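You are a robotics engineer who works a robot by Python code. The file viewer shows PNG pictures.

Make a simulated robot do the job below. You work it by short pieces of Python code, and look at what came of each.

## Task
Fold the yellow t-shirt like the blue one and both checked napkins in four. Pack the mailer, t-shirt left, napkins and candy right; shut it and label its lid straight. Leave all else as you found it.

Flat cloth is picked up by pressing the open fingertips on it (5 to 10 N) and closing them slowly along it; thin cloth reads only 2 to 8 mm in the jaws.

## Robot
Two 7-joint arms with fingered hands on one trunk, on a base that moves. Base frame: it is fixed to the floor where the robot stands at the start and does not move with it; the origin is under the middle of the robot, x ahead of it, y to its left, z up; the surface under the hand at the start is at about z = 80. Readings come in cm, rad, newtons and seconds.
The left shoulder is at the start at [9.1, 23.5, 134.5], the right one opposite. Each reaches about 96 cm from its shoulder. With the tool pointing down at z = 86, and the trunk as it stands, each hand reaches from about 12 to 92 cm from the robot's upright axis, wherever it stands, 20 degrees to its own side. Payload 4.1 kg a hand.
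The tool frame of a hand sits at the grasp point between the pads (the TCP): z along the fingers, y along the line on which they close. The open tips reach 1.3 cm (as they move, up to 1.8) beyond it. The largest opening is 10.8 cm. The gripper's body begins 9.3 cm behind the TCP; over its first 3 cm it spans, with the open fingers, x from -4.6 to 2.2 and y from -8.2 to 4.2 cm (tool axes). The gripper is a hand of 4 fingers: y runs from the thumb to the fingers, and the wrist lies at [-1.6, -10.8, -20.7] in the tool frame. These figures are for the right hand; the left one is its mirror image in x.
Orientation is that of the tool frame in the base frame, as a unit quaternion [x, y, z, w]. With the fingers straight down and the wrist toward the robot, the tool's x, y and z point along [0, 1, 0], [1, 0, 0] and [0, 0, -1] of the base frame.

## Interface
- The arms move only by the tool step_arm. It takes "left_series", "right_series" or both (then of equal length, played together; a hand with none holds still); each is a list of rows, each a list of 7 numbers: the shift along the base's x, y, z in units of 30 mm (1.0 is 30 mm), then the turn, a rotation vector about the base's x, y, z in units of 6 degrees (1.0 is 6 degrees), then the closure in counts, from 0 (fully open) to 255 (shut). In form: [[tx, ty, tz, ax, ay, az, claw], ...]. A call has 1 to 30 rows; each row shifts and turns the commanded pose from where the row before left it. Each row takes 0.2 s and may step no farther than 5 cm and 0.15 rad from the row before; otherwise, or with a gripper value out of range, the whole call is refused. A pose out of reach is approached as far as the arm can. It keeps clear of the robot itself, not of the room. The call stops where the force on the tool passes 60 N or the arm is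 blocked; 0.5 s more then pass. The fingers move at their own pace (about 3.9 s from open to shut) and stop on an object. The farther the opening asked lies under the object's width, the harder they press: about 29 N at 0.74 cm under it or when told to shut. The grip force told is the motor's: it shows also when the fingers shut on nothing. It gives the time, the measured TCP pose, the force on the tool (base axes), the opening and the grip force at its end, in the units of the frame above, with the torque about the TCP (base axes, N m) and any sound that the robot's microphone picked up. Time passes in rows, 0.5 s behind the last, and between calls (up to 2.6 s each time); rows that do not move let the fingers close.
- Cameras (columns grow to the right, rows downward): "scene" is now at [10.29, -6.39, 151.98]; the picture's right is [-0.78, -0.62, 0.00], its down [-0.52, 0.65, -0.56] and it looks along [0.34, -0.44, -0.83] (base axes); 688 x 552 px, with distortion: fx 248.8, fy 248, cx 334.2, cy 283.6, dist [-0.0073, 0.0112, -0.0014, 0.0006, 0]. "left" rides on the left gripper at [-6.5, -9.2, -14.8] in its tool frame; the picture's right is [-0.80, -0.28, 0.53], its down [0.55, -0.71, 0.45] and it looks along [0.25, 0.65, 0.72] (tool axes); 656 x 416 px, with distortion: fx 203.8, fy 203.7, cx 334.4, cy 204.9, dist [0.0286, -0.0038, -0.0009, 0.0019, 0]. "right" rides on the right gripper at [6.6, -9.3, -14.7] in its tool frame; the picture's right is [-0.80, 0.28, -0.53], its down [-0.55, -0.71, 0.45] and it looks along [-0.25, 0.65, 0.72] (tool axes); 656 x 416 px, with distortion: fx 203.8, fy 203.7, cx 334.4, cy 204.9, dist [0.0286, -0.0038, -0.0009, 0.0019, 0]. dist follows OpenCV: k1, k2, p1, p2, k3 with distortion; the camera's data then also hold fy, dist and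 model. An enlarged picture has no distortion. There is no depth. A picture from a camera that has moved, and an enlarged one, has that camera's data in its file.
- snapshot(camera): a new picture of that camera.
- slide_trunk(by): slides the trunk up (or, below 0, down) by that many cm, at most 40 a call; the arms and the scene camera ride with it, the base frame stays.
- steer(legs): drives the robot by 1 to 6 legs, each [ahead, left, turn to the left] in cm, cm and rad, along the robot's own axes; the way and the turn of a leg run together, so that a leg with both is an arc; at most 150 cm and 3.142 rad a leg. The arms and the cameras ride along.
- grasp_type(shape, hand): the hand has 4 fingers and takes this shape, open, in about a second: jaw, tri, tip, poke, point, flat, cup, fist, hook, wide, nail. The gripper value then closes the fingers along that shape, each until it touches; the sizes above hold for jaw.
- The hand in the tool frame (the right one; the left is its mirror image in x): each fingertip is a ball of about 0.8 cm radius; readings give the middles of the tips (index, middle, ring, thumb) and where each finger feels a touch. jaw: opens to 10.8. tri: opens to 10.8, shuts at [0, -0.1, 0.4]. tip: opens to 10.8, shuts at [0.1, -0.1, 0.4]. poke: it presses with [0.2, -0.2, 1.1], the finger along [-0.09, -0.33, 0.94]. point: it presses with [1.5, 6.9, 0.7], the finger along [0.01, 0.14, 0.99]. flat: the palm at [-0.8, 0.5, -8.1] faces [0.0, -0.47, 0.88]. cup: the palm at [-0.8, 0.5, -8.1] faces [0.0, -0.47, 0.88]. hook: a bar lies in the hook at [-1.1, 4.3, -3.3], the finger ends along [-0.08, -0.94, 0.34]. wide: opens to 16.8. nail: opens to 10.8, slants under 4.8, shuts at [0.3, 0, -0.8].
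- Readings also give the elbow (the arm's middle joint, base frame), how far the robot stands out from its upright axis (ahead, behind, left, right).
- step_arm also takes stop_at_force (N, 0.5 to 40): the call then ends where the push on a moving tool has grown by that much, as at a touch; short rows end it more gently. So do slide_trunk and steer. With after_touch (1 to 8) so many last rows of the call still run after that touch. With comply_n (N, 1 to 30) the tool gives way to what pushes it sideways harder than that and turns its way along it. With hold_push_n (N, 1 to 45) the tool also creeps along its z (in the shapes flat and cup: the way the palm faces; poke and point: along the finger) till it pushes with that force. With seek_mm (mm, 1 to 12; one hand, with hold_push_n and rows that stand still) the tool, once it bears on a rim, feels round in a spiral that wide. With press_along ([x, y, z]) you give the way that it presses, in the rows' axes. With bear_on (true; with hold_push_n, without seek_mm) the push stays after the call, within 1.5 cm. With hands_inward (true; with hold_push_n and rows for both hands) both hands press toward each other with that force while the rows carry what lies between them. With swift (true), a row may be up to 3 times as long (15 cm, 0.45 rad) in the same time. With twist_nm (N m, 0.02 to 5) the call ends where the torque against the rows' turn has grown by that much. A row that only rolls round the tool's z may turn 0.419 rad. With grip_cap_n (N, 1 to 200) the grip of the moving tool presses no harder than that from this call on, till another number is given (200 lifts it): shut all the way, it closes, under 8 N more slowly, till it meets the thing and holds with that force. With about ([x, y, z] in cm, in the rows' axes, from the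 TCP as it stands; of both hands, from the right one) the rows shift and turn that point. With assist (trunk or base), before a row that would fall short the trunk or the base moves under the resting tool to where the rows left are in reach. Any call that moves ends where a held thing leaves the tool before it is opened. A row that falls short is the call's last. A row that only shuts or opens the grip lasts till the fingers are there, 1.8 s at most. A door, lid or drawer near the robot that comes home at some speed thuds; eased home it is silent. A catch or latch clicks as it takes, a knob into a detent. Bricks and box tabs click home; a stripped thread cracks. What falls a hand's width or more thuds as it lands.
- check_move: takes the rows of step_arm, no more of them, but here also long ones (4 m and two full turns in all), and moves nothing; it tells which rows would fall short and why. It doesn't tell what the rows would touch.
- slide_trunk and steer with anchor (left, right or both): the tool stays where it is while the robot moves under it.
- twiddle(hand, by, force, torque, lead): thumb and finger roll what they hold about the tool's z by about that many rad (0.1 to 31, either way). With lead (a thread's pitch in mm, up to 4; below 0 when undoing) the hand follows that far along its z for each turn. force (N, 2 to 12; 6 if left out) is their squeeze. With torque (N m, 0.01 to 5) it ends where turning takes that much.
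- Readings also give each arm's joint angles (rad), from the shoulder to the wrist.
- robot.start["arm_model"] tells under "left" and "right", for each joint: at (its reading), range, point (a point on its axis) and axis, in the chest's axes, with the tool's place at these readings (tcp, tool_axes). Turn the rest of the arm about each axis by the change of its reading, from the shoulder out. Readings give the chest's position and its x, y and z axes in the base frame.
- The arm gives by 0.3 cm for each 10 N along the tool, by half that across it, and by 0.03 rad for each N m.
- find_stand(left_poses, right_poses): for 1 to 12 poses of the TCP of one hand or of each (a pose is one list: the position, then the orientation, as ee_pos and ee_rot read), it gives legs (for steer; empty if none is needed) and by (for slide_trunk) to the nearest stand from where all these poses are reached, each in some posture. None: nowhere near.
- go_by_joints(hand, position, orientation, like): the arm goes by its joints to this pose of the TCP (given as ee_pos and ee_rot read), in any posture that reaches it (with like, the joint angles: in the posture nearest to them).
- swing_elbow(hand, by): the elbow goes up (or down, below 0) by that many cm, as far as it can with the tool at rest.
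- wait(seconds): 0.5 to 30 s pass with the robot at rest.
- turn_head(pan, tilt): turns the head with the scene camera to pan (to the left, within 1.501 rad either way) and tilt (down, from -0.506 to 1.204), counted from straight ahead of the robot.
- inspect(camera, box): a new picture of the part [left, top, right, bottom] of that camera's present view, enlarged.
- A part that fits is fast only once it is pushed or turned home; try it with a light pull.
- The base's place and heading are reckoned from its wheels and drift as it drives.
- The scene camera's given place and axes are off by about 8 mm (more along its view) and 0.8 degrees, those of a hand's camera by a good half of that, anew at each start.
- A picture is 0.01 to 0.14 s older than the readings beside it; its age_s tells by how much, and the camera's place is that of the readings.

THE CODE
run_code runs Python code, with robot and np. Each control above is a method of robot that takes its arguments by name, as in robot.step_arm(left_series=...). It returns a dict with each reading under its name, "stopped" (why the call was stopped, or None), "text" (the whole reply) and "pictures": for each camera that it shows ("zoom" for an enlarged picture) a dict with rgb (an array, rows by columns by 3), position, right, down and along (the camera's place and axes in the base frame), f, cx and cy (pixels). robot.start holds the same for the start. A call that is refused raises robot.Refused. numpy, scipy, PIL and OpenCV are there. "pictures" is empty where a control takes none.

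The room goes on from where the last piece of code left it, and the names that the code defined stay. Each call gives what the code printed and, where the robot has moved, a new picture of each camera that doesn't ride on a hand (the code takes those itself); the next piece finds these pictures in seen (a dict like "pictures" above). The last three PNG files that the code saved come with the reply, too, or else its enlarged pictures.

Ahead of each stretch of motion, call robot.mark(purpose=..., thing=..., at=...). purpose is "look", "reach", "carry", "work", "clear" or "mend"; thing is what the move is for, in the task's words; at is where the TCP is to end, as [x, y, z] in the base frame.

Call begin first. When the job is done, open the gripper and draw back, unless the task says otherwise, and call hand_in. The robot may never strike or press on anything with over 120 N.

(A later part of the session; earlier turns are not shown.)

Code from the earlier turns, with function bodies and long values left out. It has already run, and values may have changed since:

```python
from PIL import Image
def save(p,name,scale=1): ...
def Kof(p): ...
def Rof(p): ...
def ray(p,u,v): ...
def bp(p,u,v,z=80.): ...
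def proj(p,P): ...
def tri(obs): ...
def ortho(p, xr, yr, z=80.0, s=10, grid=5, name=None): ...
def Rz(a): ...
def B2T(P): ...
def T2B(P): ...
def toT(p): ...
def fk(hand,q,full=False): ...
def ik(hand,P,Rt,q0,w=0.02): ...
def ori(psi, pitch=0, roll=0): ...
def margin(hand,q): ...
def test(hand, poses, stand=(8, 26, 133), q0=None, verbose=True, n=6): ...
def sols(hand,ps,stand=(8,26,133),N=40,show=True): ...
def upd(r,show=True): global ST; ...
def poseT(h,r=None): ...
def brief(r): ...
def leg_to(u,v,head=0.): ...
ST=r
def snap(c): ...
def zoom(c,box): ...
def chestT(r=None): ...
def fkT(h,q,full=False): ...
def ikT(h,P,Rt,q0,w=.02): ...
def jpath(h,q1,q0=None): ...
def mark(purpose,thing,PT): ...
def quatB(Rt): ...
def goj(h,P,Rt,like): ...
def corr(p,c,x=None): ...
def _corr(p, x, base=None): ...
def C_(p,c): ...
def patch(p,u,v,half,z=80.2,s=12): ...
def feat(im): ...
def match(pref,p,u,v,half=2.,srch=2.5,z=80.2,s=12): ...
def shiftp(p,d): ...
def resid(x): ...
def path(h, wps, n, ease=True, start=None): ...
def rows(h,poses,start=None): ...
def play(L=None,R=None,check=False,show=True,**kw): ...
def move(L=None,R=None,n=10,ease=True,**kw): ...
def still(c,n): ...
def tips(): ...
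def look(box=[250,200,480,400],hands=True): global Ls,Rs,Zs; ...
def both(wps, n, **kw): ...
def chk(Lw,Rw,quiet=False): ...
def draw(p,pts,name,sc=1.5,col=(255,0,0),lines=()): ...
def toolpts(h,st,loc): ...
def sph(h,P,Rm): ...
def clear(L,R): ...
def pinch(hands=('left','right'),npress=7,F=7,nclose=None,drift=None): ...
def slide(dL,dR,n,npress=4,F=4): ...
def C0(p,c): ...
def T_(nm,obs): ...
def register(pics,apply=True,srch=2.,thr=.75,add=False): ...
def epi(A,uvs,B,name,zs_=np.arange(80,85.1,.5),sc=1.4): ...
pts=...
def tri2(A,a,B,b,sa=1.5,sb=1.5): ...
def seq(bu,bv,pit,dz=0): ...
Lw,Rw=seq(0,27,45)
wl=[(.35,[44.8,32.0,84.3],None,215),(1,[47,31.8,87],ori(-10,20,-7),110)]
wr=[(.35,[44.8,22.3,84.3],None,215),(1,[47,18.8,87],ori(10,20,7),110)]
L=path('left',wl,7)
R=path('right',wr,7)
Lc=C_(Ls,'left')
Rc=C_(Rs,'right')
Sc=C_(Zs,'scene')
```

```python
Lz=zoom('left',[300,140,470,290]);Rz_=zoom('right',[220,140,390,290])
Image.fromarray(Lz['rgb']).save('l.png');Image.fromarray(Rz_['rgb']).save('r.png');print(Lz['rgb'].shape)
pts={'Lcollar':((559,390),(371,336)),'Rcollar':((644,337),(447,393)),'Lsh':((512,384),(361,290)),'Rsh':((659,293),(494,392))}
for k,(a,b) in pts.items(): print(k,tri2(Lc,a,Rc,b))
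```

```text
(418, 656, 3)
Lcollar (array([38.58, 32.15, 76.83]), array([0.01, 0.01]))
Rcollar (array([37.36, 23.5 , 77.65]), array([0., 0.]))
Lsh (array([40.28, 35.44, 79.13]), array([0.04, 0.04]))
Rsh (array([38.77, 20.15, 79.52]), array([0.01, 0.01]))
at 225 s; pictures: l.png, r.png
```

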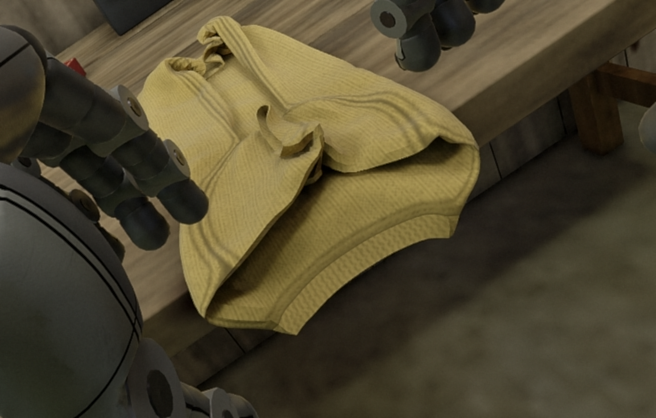

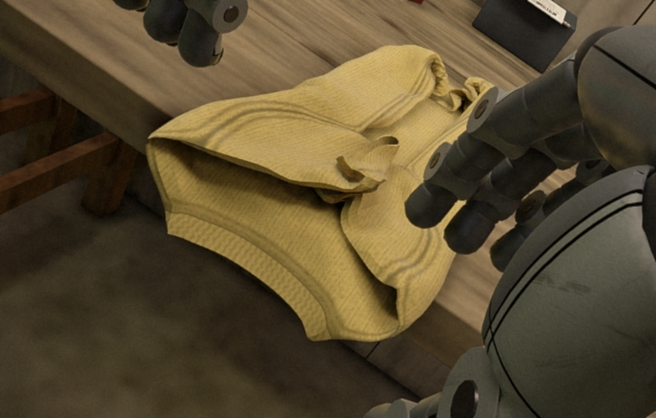

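```python
GL=ori(-9,60,-5);GR=ori(9,60,5)
wl=[(.55,[35.5,34.0,80.6],GL,50),(1,[42.7,33.5,80.0],GL,50)];wr=[(.55,[34.6,21.3,80.8],GR,50),(1,[42.0,21.8,80.2],GR,50)]
L=path('left',wl,13);R=path('right',wr,13);print(clear(L,R))
for (P,Rm,c) in L[5:]: print(np.round(P+Rm@[.4,-5.1,.3],1),np.round(P+Rm@[0,5.1,.4],1))
r=play(L,R,check=True)
if 'every row is in reach' in r['text']:
    mark('reach','yellow t-shirt',[42.4,27.6,80.1])
    play(L,R);look([280,280,420,420]);tips()
```

```text
[4.4 4.4 4.4 4.3 4.1 3.9 3.5 3.4 3.2 3.  2.8 2.7 2.5]
[32.  34.8 76.8] [38.1 33.5 84.9]
[33.3 34.7 76. ] [38.4 33.5 84.8]
[34.3 34.7 75.8] [39.3 33.5 84.6]
[35.6 34.6 75.6] [40.6 33.4 84.4]
[37.  34.5 75.5] [42.  33.3 84.3]
[38.4 34.4 75.5] [43.4 33.2 84.3]
[39.6 34.3 75.4] [44.6 33.1 84.2]
[40.5 34.2 75.4] [45.6 33.  84.2]
every row is in reach
left fingertips at the last pose, as now bent (base frame): [[53.5, 13.8, 83.1], [54.6, 15.2, 83.1], [55.4, 16.9, 83.1], [50.9, 16.7, 76.5]]
right fingertips at the last pose, as now bent (base frame): [[49.5, 5.4, 83.3], [49.3, 3.6, 83.2], [48.8, 1.8, 83.3], [45.5, 4.9, 76.6]]
t 227.7 stopped: None | robot [8.92, 24.71, -0.363] chest z 132.96
  left T [42.84 33.4  79.94] y [ 0.5  -0.08  0.87] z [ 0.84 -0.22 -0.5 ] F [-1.37 -1.71 -1.4 ] open 8.66 grip 0.0 
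      q [ 0.47  0.53 -1.89  1.39 -1.33 -1.6   2.43] elbow [ 24.  66. 102.]
  right T [42.08 21.79 80.17] y [0.5  0.08 0.86] z [ 0.84  0.22 -0.5 ] F [ 1.51 -1.67  2.  ] open 8.61 grip 0.1 
      q [ 0.01  0.45 -1.16  1.39 -1.91 -1.07  2.39] elbow [  8. -12.  97.]
  * left joints allow a turn about the tool's z of: [4.712, -2.094]
  * right joints allow a turn about the tool's z of: [1.745, -5.061]
left 8.66 [[-0.88, 5.06, 0.52], [0.81, 5.18, 0.43], [2.71, 5.15, 0.03], [0.62, -5.04, 0.23]]
right 8.61 [[0.93, 5.0, 0.4], [-1.02, 5.12, 0.4], [-2.78, 5.09, 0.14], [-0.63, -5.1, 0.33]]
at 228 s; pictures: scene, l.png, r.png, s.png
```

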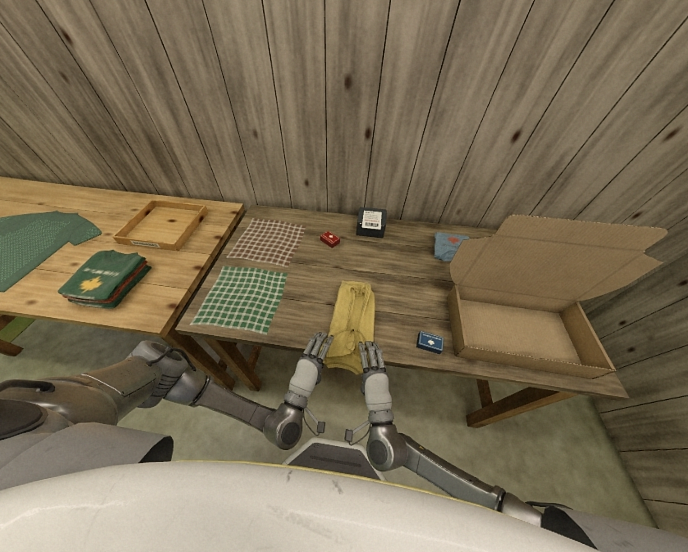

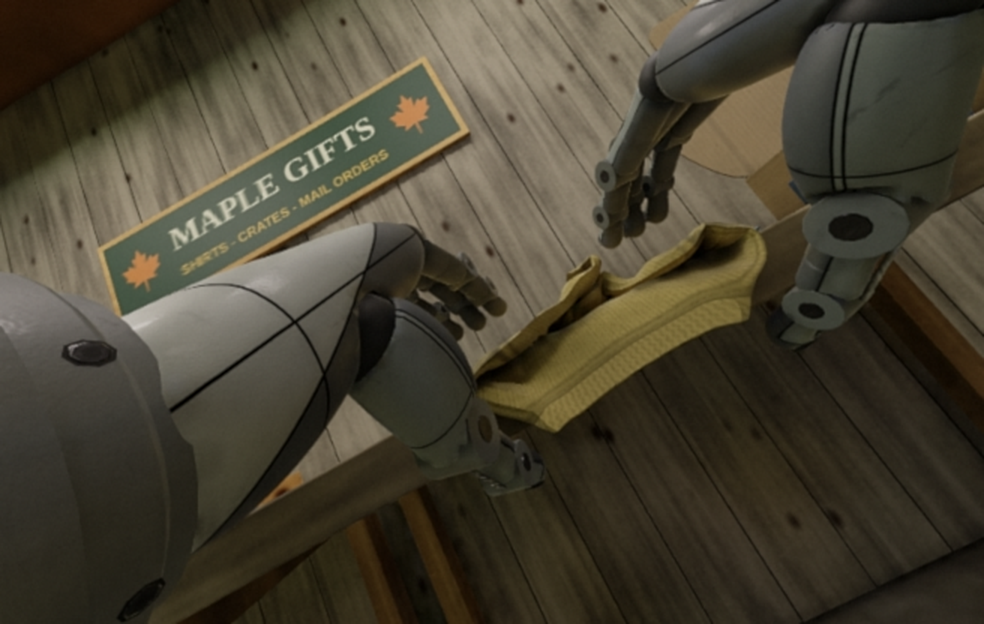

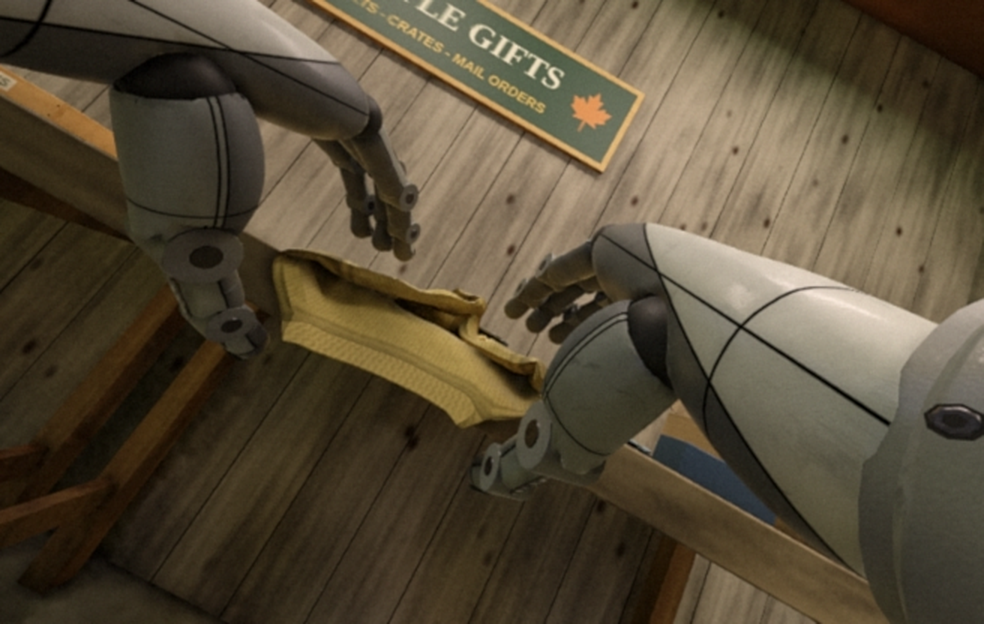

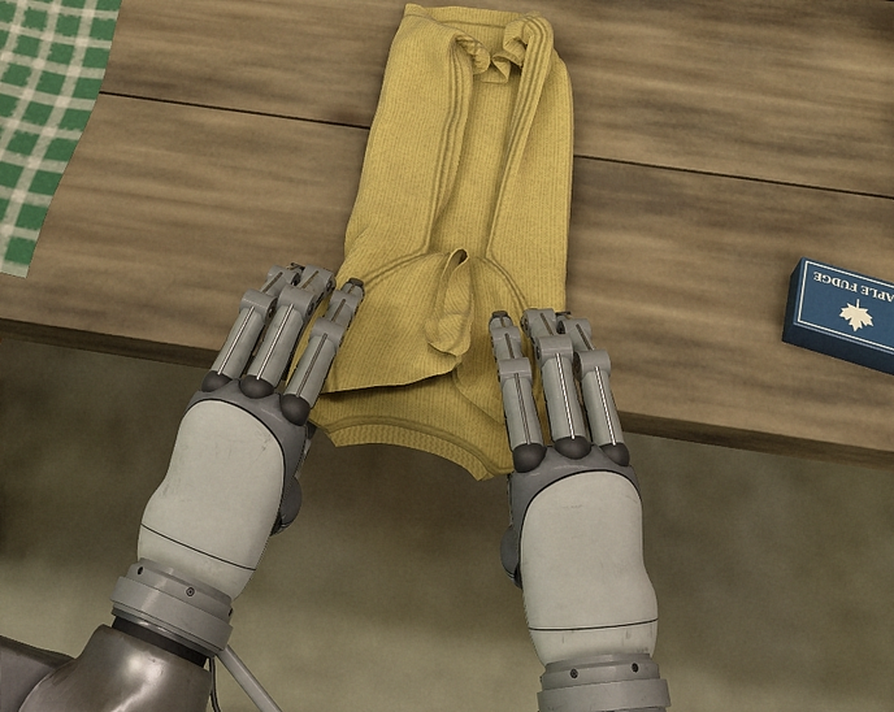

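```python
wl=[(.85,[41.4,33.2,81.5],None,255),(1,None,None,255)];wr=[(.85,[40.8,22.0,81.5],None,255),(1,None,None,255)]
L=path('left',wl,19,ease=False);R=path('right',wr,19,ease=False)
mark('work','yellow t-shirt',[41.1,27.6,81.5])
play(L,R);look([280,280,420,420]);tips()
```

```text
t 233.2 stopped: None | robot [8.92, 24.71, -0.363] chest z 132.97
  left T [41.41 33.23 81.51] y [ 0.5  -0.08  0.87] z [ 0.84 -0.23 -0.5 ] F [-0.53 -0.85 -1.4 ] open 0.34 grip 29.2 
      q [ 0.46  0.55 -1.89  1.47 -1.35 -1.61  2.37] elbow [ 23.  66. 102.]
  right T [40.86 21.99 81.47] y [0.49 0.08 0.87] z [ 0.84  0.22 -0.5 ] F [ 1.91 -1.62  1.6 ] open 0.52 grip 29.2 
      q [-0.01  0.46 -1.16  1.45 -1.9  -1.06  2.34] elbow [  7. -12.  98.]
  * left joints allow a turn about the tool's z of: [4.712, -2.094]
  * right joints allow a turn about the tool's z of: [1.745, -4.887]
left 0.34 [[-0.77, 1.16, 0.49], [1.13, 0.78, 0.31], [2.69, 0.37, 0.15], [-0.28, -0.09, -0.08]]
right 0.52 [[0.38, 1.23, 0.37], [-0.97, 0.89, 0.35], [-2.8, 0.41, 0.14], [0.22, -0.18, -0.05]]
at 233 s; pictures: scene, l.png, r.png, s.png
```

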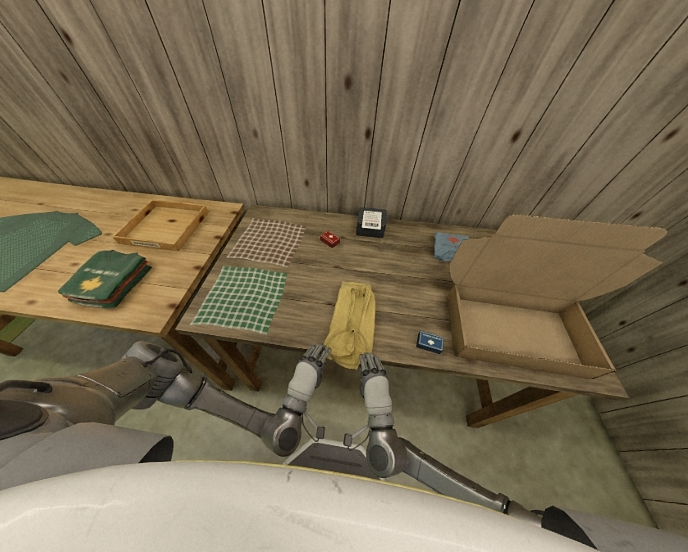

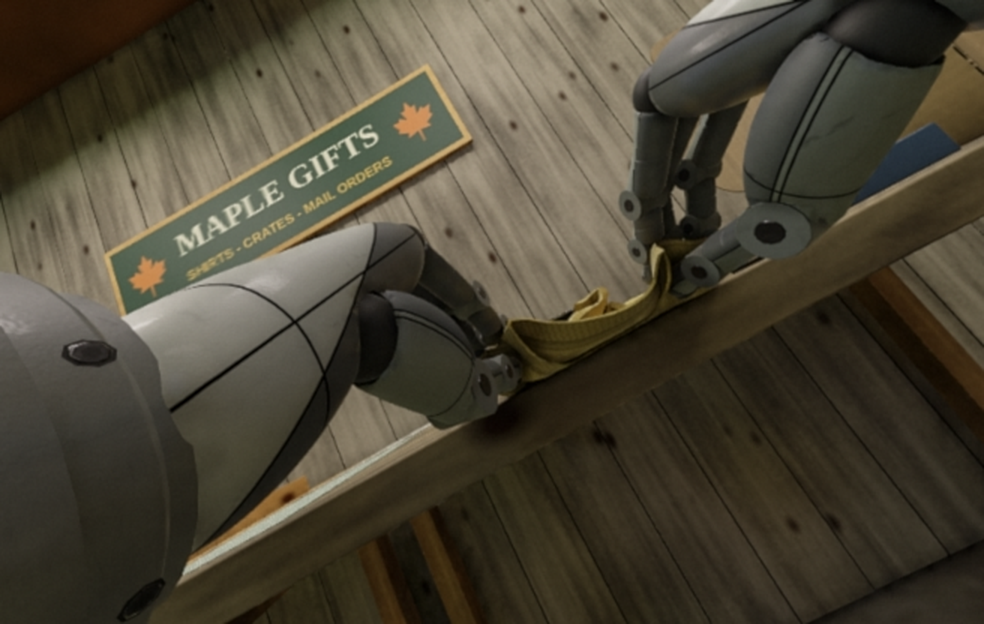

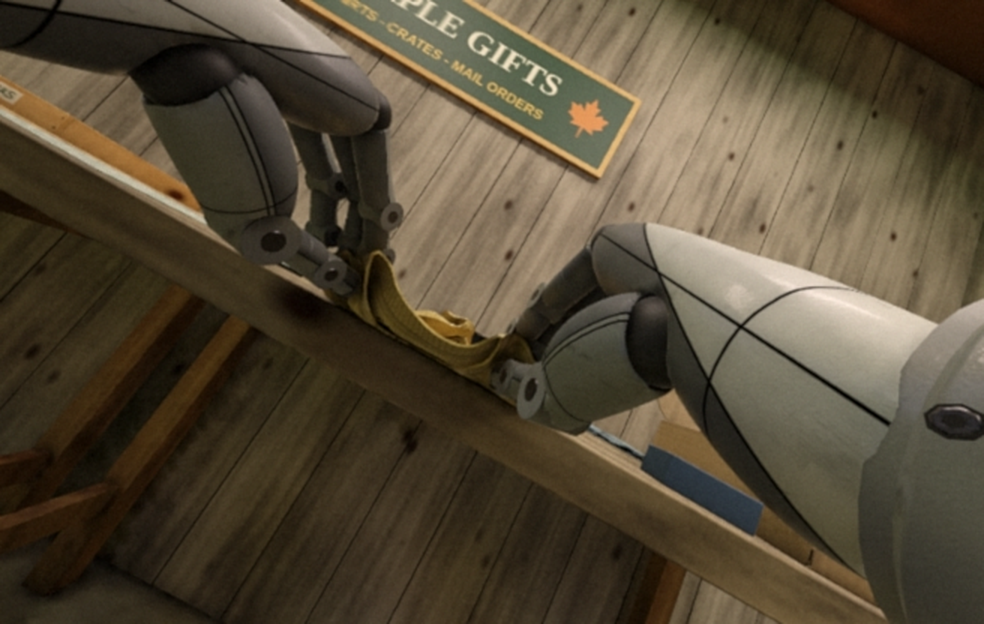

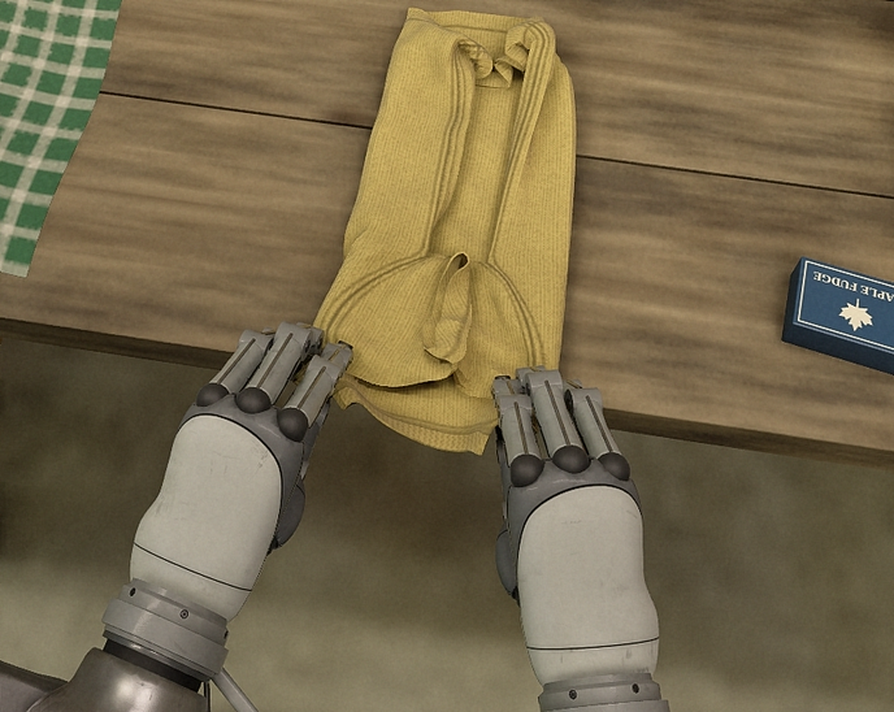

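```python
wl=[(.22,[42.2,33.3,84.6],ori(-9,45,-6),255),(.52,[46,33.3,88.3],ori(-10,18,-8),255),(1,[57.5,33.0,89.5],ori(-10,-15,-12),255)]
wr=[(.22,[41.6,21.8,84.6],ori(9,45,6),255),(.52,[45.4,21.5,88.3],ori(10,18,8),255),(1,[57.0,21.1,89.5],ori(10,-15,12),255)]
L=path('left',wl,16);R=path('right',wr,16);print(clear(L,R))
r=play(L,R,check=True)
if 'every row is in reach' in r['text']:
    mark('work','yellow t-shirt',[57.2,27,89.5])
    play(L,R);look([280,260,420,400]);tips()
```

```text
[2.3 2.4 2.6 2.7 2.9 3.2 3.3 3.4 3.4 3.3 3.2 3.1 2.9 2.8 2.7 2.6]
every row is in reach
left fingertips at the last pose, as now bent (base frame): [[66.0, 8.6, 88.9], [66.6, 10.4, 88.8], [67.1, 12.0, 88.8], [65.4, 9.7, 89.7]]
right fingertips at the last pose, as now bent (base frame): [[61.9, -0.8, 88.9], [61.3, -2.1, 88.8], [60.5, -3.7, 88.7], [60.6, -0.8, 89.6]]
t 237.2 stopped: None | robot [8.92, 24.71, -0.363] chest z 132.97
  left T [57.41 33.05 89.5 ] y [ 0.95 -0.17 -0.25] z [-0.28 -0.16 -0.95] F [-2.08  0.37  2.  ] open 0.29 grip 29.2 
      q [ 1.18  0.79 -1.71  1.9   0.72 -0.86  1.63] elbow [ 41.  68. 126.]
  right T [56.92 21.13 89.57] y [ 0.95  0.16 -0.26] z [-0.29  0.16 -0.94] F [ 0.15  1.56 -0.9 ] open 0.03 grip 29.2 
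      q [ 0.55  0.43 -0.81  1.85  0.52 -1.46  0.97] elbow [ 29. -10. 104.]
  * left joints allow a turn about the tool's z of: [0.698, -1.047]
  * right joints allow a turn about the tool's z of: [0.698, -3.665]
left 0.29 [[-0.77, 1.16, 0.49], [1.13, 0.78, 0.31], [2.71, 0.35, 0.1], [-0.28, -0.08, -0.04]]
right 0.03 [[1.13, 1.13, 0.49], [-1.01, 0.91, 0.36], [-2.7, 0.2, 0.07], [0.35, 0.05, -0.01]]
at 238 s; pictures: scene, l.png, r.png, s.png
```

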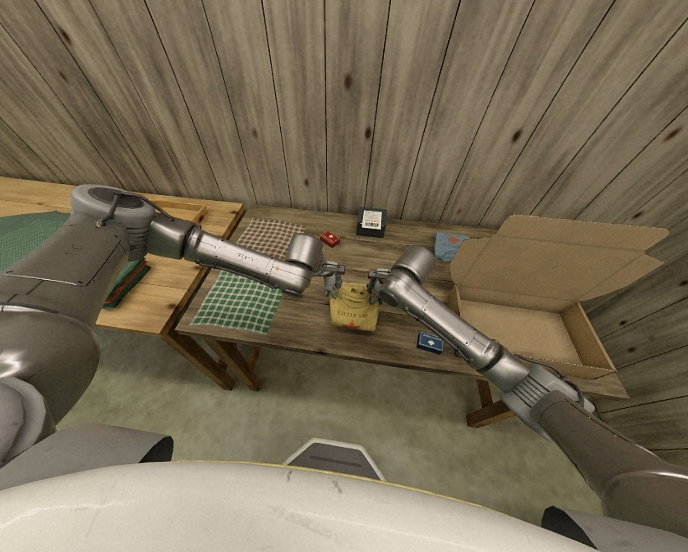

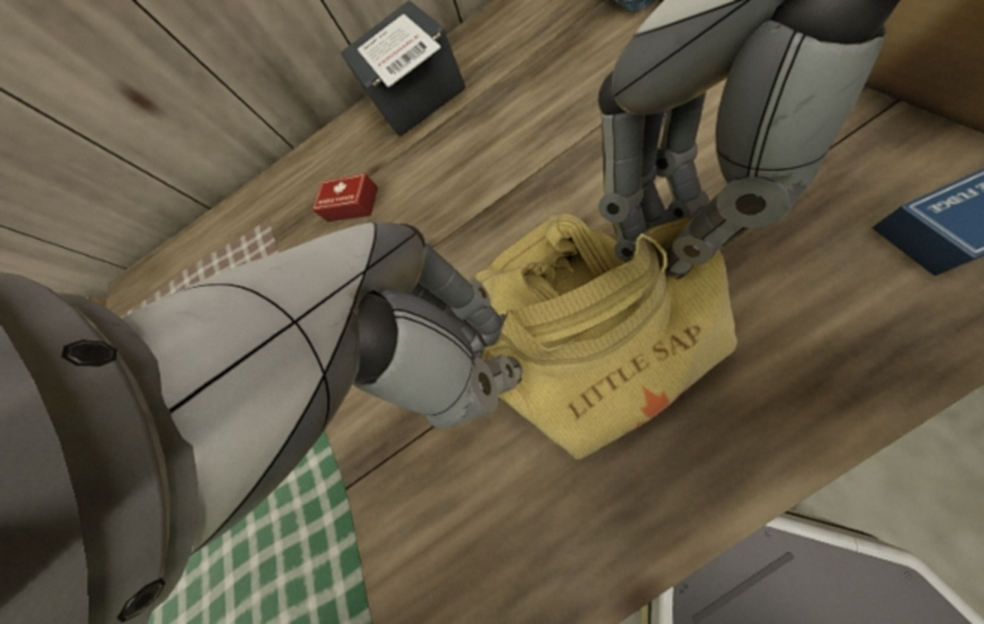

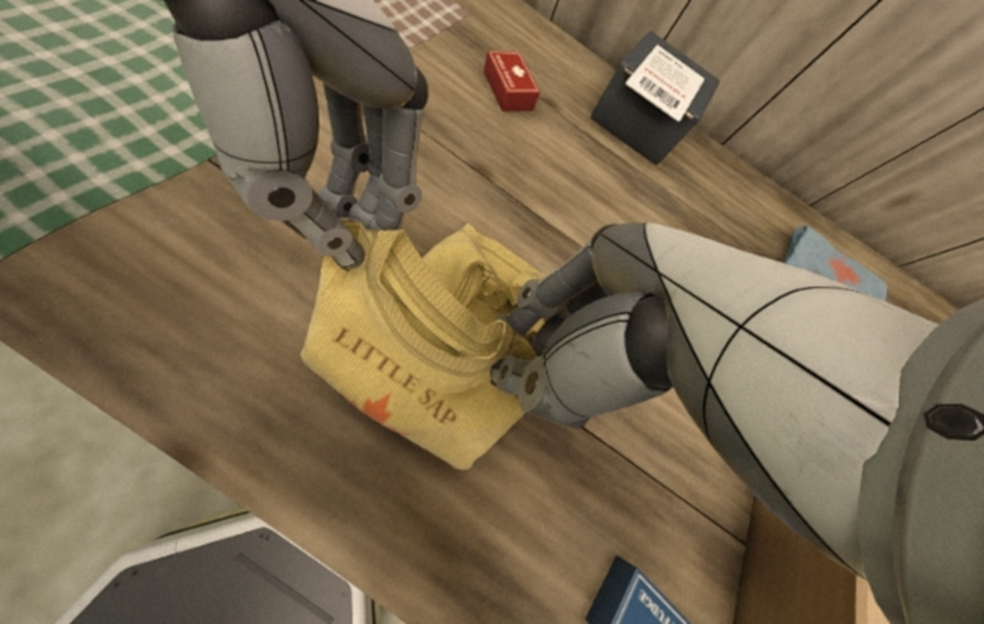

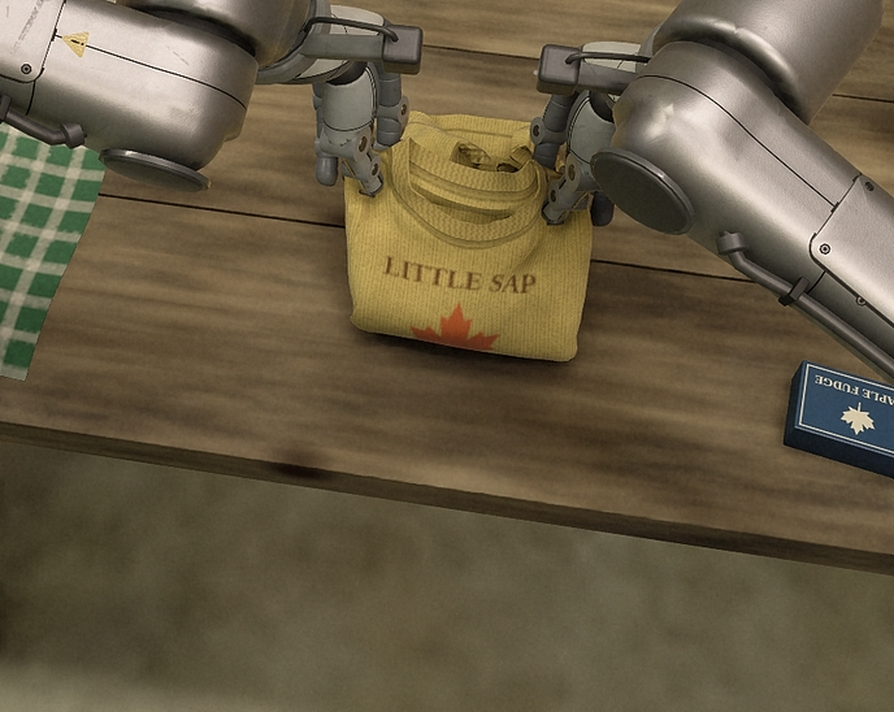

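```python
Sc=C_(Zs,'scene')
for p in [(411,112),(528,118)]: print(bp(Sc,p[0]/1.3,p[1]/1.3,80.5))
wl=[(.5,[64,32.6,87.6],ori(-10,-27,-13),255),(1,[68.8,32.3,84.4],ori(-10,-35,-14),255)]
wr=[(.5,[63.6,20.7,87.6],ori(10,-27,13),255),(1,[68.6,20.4,84.4],ori(10,-35,14),255)]
L=path('left',wl,10);R=path('right',wr,10);print(clear(L,R))
r=play(L,R,check=True)
if 'every row is in reach' in r['text']:
    mark('work','yellow t-shirt',[68.7,26.4,84.4])
    play(L,R);look([290,250,420,370]);tips()
```

```text
[70.28 31.53 80.5 ]
[71.04 23.   80.5 ]
[2.4 2.3 2.1 2.  1.8 1.7 1.6 1.5 1.4 1.4]
every row is in reach
left fingertips at the last pose, as now bent (base frame): [[76.1, 3.9, 83.5], [76.7, 5.8, 83.5], [77.1, 7.4, 83.6], [75.7, 4.9, 84.5]]
right fingertips at the last pose, as now bent (base frame): [[72.4, -4.9, 83.5], [71.6, -7.0, 83.3], [70.6, -8.5, 83.6], [71.5, -5.7, 84.4]]
t 243.6 stopped: None | robot [8.92, 24.71, -0.363] chest z 133.04
  left T [68.96 32.23 84.35] y [ 0.8  -0.14 -0.58] z [-0.59 -0.15 -0.79] F [-2.17 -0.2   3.8 ] open 0.29 grip 28.9 
      q [ 1.25  0.36 -1.59  0.9   1.7  -0.97  0.69] elbow [ 45.  53. 122.]
  right T [68.65 20.39 84.28] y [ 0.81  0.14 -0.57] z [-0.59  0.15 -0.8 ] F [ 0.14  2.41 -0.8 ] open 0.0 grip 28.8 
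      q [ 0.94  0.21 -0.76  0.89  0.94 -1.36  0.59] elbow [ 40.   2. 113.]
  * left joints allow a turn about the tool's z of: [0.524, -0.524]
  * right joints allow a turn about the tool's z of: [0.524, -0.524]
left 0.29 [[-0.77, 1.16, 0.49], [1.13, 0.78, 0.31], [2.71, 0.35, 0.1], [-0.28, -0.08, -0.04]]
right 0.0 [[1.13, 1.13, 0.49], [-1.01, 0.91, 0.36], [-2.7, 0.2, 0.07], [0.35, 0.05, -0.01]]
at 244 s; pictures: scene, l.png, r.png, s.png
```

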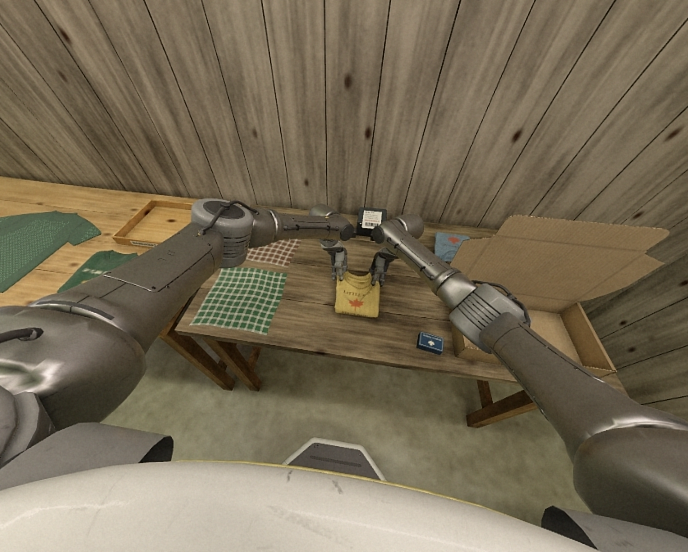

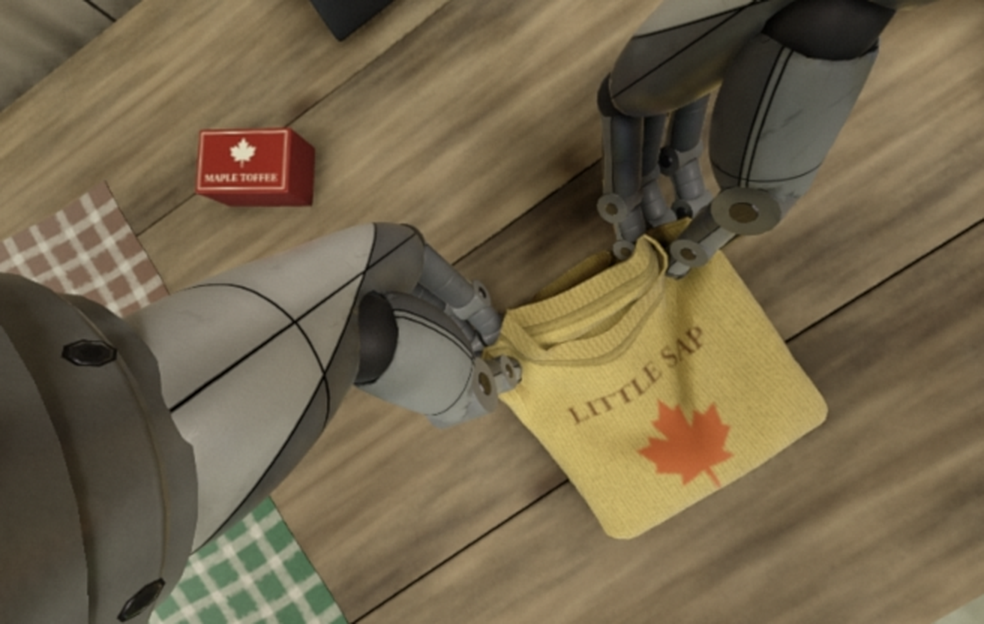

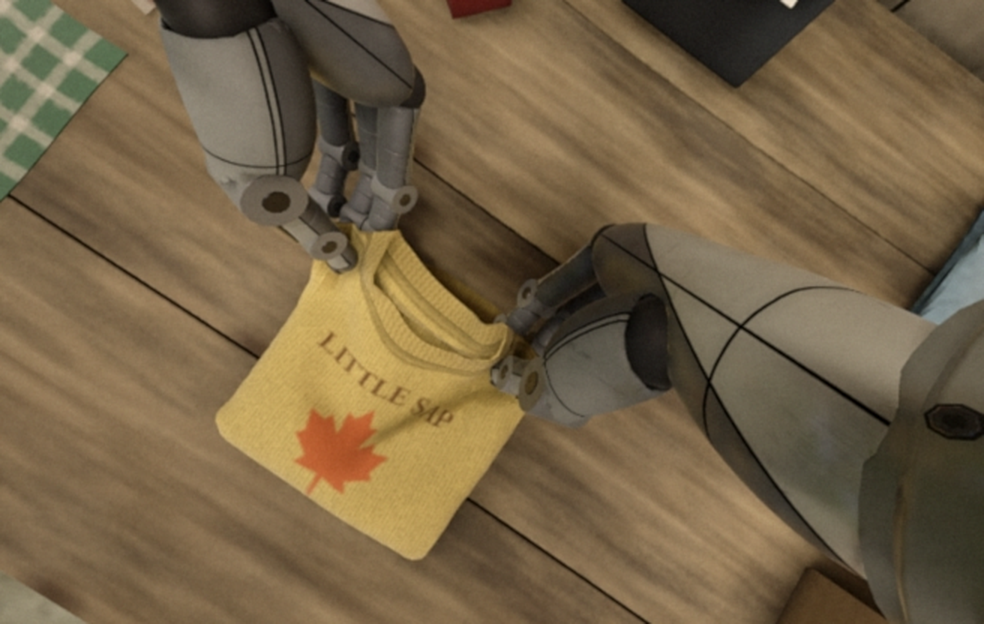

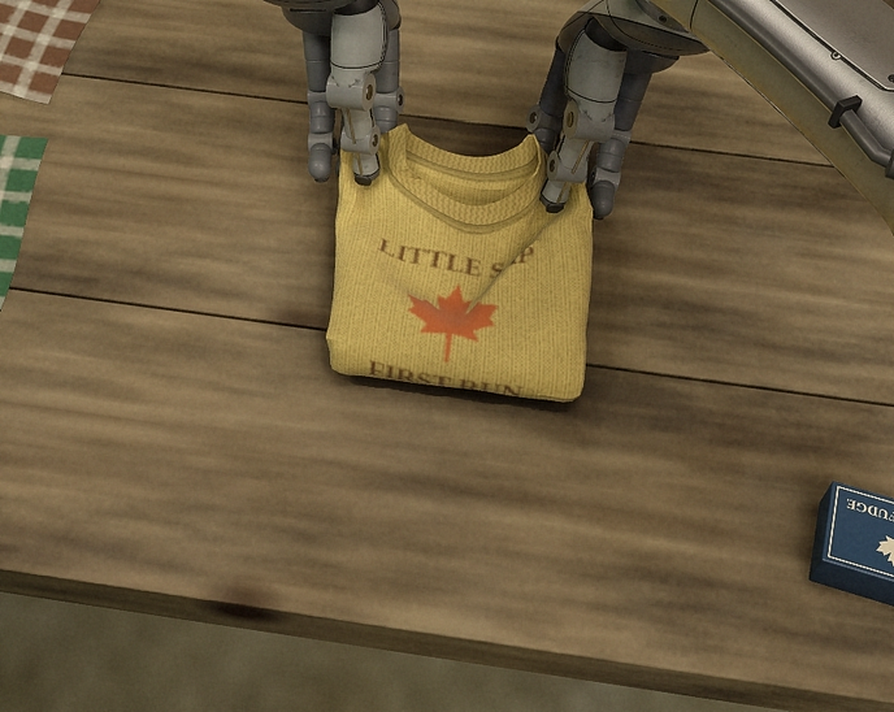

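```python
Sc=C_(Zs,'scene');Lc=C_(Ls,'left');Rc=C_(Rs,'right')
print(tri2(Lc,(612,536),Rc,(218,425)),tri2(Lc,(827,412),Rc,(417,559)))
wl=[(.3,[69.1,32.3,84.1],None,205),(.7,[72.6,32.4,84.4],ori(-10,-28,-13),170),(1,[73.5,33,88.5],ori(-10,-20,-12),160)]
wr=[(.3,[68.8,20.4,84.1],None,205),(.7,[72.3,20.3,84.4],ori(10,-28,13),170),(1,[73.2,19.8,88.5],ori(10,-20,12),160)]
L=path('left',wl,13,ease=False);R=path('right',wr,13,ease=False);print(clear(L,R))
r=play(L,R,check=True)
if 'every row is in reach' in r['text']:
    mark('clear','yellow t-shirt',[73.3,26.4,88.5])
    play(L,R);look([290,250,420,370])
```

```text
(array([56.86, 32.76, 82.28]), array([0.16, 0.16])) (array([57.14, 18.89, 83.2 ]), array([0.11, 0.11]))
[1.4 1.4 1.4 1.4 1.5 1.6 1.6 1.7 1.8 2.  2.4 2.8 3.3]
every row is in reach
left fingertips at the last pose, as now bent (base frame): [[80.8, 2.9, 87.9], [81.4, 4.7, 87.8], [81.8, 6.4, 87.9], [80.2, 4.0, 88.7]]
right fingertips at the last pose, as now bent (base frame): [[76.6, -7.1, 88.0], [75.9, -9.2, 87.7], [74.9, -10.7, 87.9], [75.5, -7.9, 88.6]]
t 250.1 stopped: None | robot [8.92, 24.71, -0.363] chest z 132.98
  left T [73.38 33.05 88.56] y [ 0.93 -0.16 -0.34] z [-0.37 -0.14 -0.92] F [-0.18 -0.93 -0.2 ] open 4.03 grip 0.1 
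      q [ 1.32  0.5  -1.69  1.16  1.46 -0.73  0.93] elbow [ 45.  57. 126.]
  right T [73.11 19.74 88.58] y [ 0.92  0.16 -0.35] z [-0.37  0.14 -0.92] F [-0.34  1.15 -0.9 ] open 4.03 grip 0.1 
      q [ 0.91  0.3  -0.78  1.1   0.82 -1.25  0.65] elbow [ 40.  -2. 112.]
  * left joints allow a turn about the tool's z of: [0.698, -0.873]
  * right joints allow a turn about the tool's z of: [0.698, -0.698]
at 250 s; pictures: scene, l.png, r.png, s.png
```

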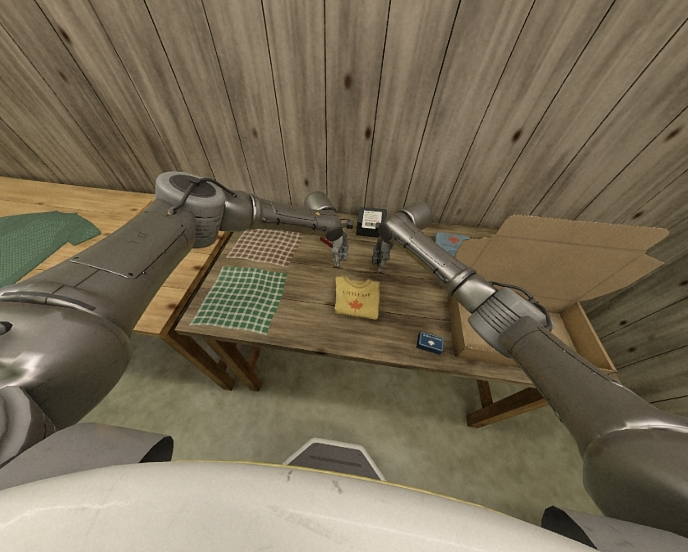

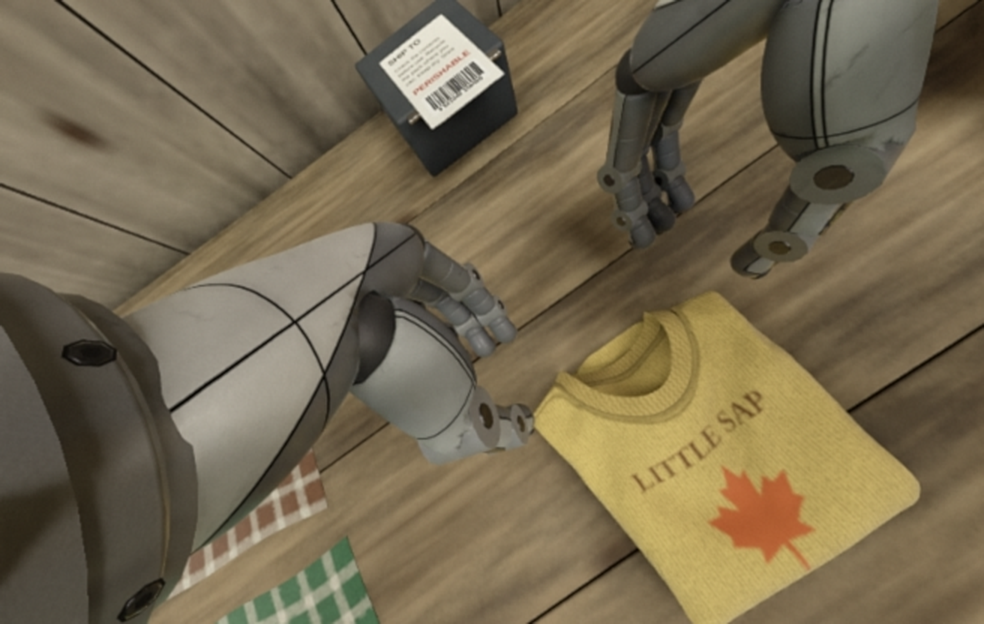

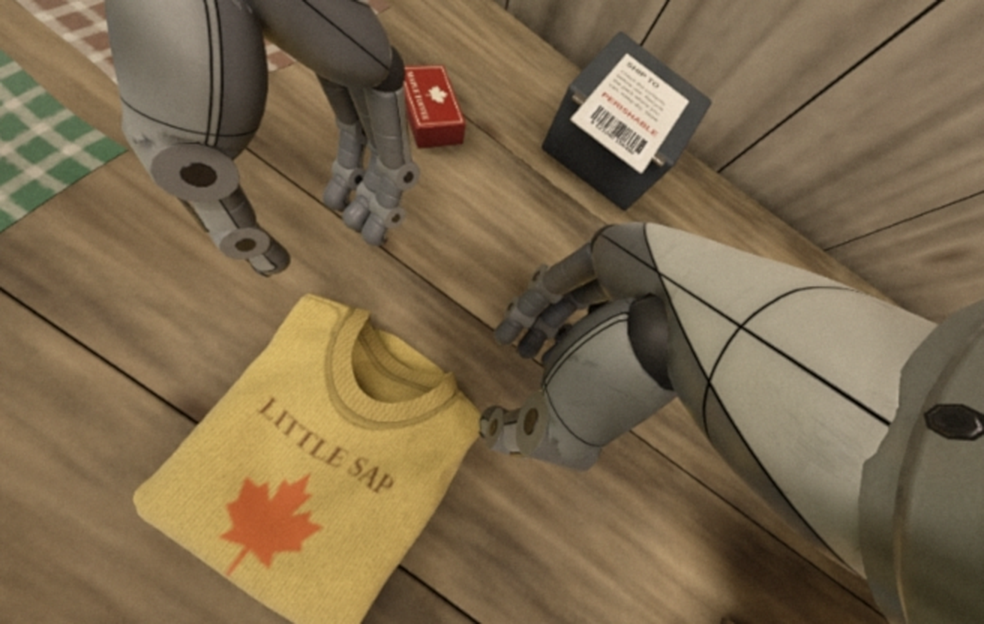

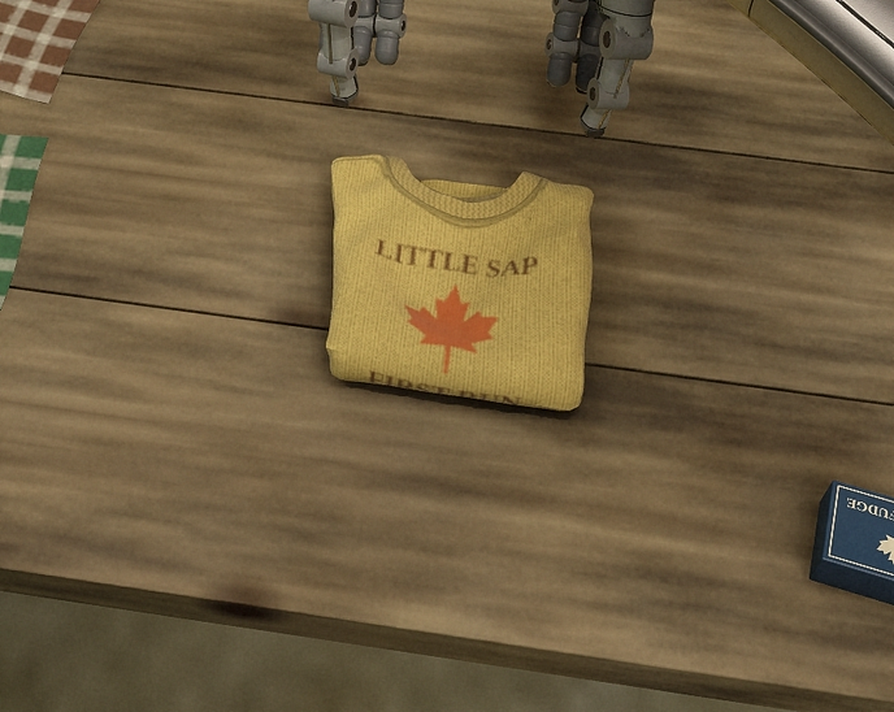

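```python
Sc=C_(Zs,'scene');Lc=C_(Ls,'left');Rc=C_(Rs,'right')
pts={'leaftip':((726,466),(309,474)),'stem':((808,569),(229,574)),'Lcollar':((560,375),(368,313)),'Rcollar':((646,312),(453,374)),'Lsh':((533,415),(302,297)),'Rsh':((716,292),(486,412)),'hemR':((580,366),(385,331))}
for k,(a,b) in pts.items(): print(k,tri2(Lc,a,Rc,b))
print('foldL',tri2(Sc,(333,370),Rc,(135,502),1.3,1.5),'foldR',tri2(Sc,(583,398),Lc,(919,492),1.3,1.5))
Zn=zoom('scene',[180,200,320,350])
ortho(C_(Zn,'scene'),(40,105),(45,88),z=80.2,s=14,grid=5,name='o.png')
Zb=zoom('scene',[420,220,480,275]);save(Zb,'b.png',1)
```

```text
leaftip (array([62.46, 25.94, 84.21]), array([0.02, 0.02]))
stem (array([56.65, 26.02, 83.13]), array([0., 0.]))
Lcollar (array([72.03, 30.57, 81.66]), array([0.04, 0.04]))
Rcollar (array([72.08, 22.45, 81.8 ]), array([0.02, 0.02]))
Lsh (array([70.38, 33.61, 84.49]), array([0.24, 0.24]))
Rsh (array([70.66, 19.25, 84.8 ]), array([0.33, 0.33]))
hemR (array([71.77, 28.86, 80.8 ]), array([0.03, 0.03]))
foldL (array([56.21, 32.49, 81.86]), array([0.34, 0.34])) foldR (array([56.23, 18.38, 81.96]), array([0.17, 0.17]))
at 250 s; pictures: o.png, b.png
```

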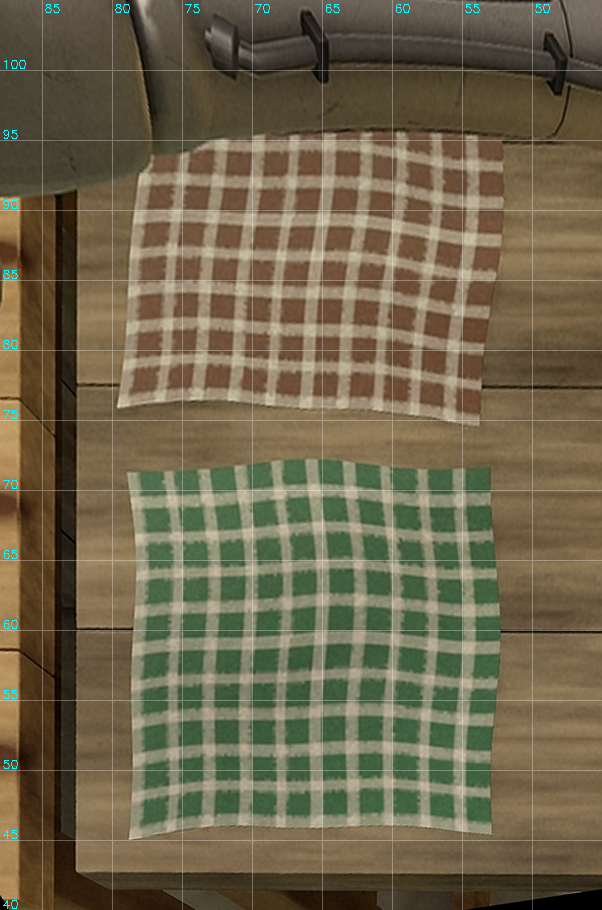

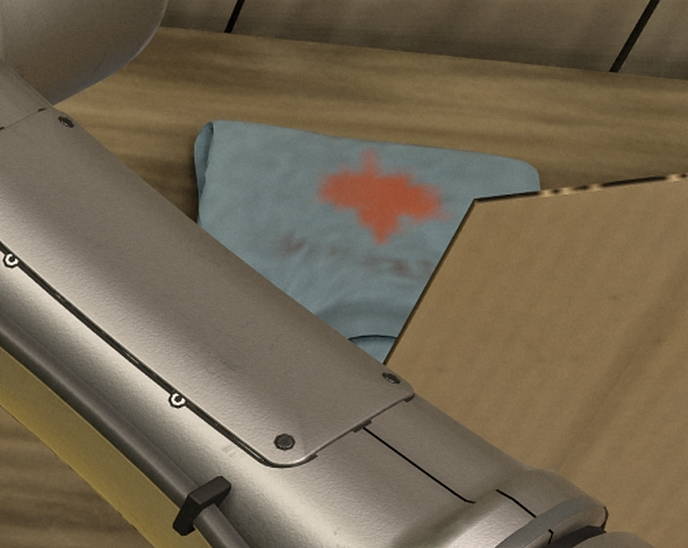

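```python
S0=snap('scene');S0c=C_(S0,'scene')
print([ (k,ST[k]) for k in ST if 'stands' in k or 'trunk' in k])
Zl=zoom('scene',[150,300,400,500]);save(Zl,'s.png',1.3)
for p in [(252,388),(228,388),(240,345),(470,425)]: print(p,bp(S0c,*p,0))
for p in [(60,293),(100,306),(150,268),(108,251),(168,332),(243,204)]: print(p,bp(S0c,*p,84))
```

```text
[('trunk travel left (down, up)', [-83.7, 10.3]), ('stands out', [82.0, 29.0, 39.0, 37.0])]
(252, 388) [47.34 79.13  0.  ]
(228, 388) [45.26 92.96  0.  ]
(240, 345) [71.99 96.12  0.  ]
(470, 425) [ 46.34 -43.95   0.  ]
(60, 293) [ 48.27 123.94  84.  ]
(100, 306) [ 45.55 107.61  84.  ]
(150, 268) [ 63.2  101.76  84.  ]
(108, 251) [ 68.77 122.58  84.  ]
(168, 332) [40.18 81.11 84.  ]
(243, 204) [106.72  83.09  84.  ]
at 250 s; pictures: s.png
```

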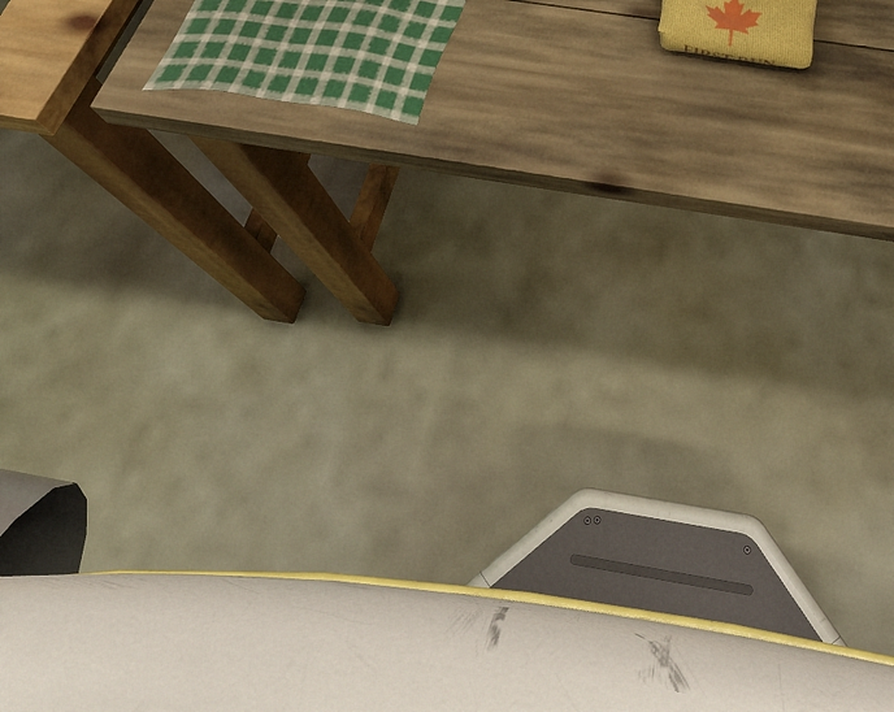

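```python
def baseT(): 
    x,y,h=ST['robot x, y, heading'];return B2T([x,y,0])[:2]
def emu(bu,bv,dz,Lw,Rw):
    b=baseT();o=np.array([b[0]-bu,b[1]-bv,-dz])
    return chk([(np.array(P,float)+o,Rm) for P,Rm in Lw] if Lw else None,[(np.array(P,float)+o,Rm) for P,Rm in Rw] if Rw else None)
def nap(rl,rr):
    Lw=[([68.7,65.7,88],ori(-90,0,0)),([68.7,65.7,81.3],ori(-90,0,0)),([65,61,96],ori(-90,0,0)),([62.7,76,82.5],ori(-90,20,0)),([80,72,90],ori(-90,0,rl)),([96.5,66,81.3],ori(-90,0,rl)),([85,63,96],ori(-90,0,rl)),([62.7,59,95],ori(-90,0,rl)),([62.7,44,82.5],ori(-90,-20,rl))]
    Rw=[([48.5,65.7,88],ori(90,0,0)),([48.5,65.7,81.3],ori(90,0,0)),([45,61,96],ori(90,0,0)),([42.5,76,82.5],ori(90,-20,0)),([60,68,90],ori(90,0,-rr)),([78.5,66.5,81.3],ori(90,0,-rr)),([66,63,96],ori(90,0,-rr)),([42.5,59,95],ori(90,0,-rr)),([42.5,44,82.5],ori(90,20,-rr))]
    return Lw,Rw
for bu,bv,dz,rl in [(16,60,0,12),(16,60,-10,12),(16,60,-20,8),(14,62,-15,12),(12,62,-15,15)]:
    print(bu,bv,dz,rl);emu(bu,bv,dz,*nap(rl,0))
```

```text
16 60 0 12
    left hand would fall short: row 6 (row 6: joint 3 at its end (1 is at the shoulder); short by 4.0 cm and 0.0 rad; another posture of the arm reaches the last pose; with assist the robot looks for a place from which the rows are in reach)
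16 60 -10 12
    right hand would fall short: row 4, 8, 9 (row 4: the arm would meet the robot's body; short by 6.6 cm and 0.122 rad; another posture of the arm reaches the last pose; with assist the robot looks for a place from which the rows are in reach)
16 60 -20 8
    right hand would fall short: row 4, 9 (row 4: the arm would meet the robot's body; short by 8.8 cm and 0.157 rad; another posture of the arm reaches the last pose; with assist the robot looks for a place from which the rows are in reach)
14 62 -15 12
    right hand would fall short: row 4, 9 (row 4: the arm would meet the robot's body; short by 5.6 cm and 0.105 rad; another posture of the arm reaches the last pose; with assist the robot looks for a place from which the rows are in reach)
12 62 -15 15
    left hand would fall short: row 6 (row 6: the arm is stretched; short by 1.4 cm and 0.0 rad; the last pose is in reach with the trunk moved by -20.0 cm; with assist the robot looks for a place from which the rows are in reach) | right hand would fall short: row 4 (row 4: the arm would meet the robot's body; short by 3.0 cm and 0.052 rad; another posture of the arm reaches the last pose; with assist the robot looks for a place from which the rows are in reach)
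at 250 s; pictures: scene
```

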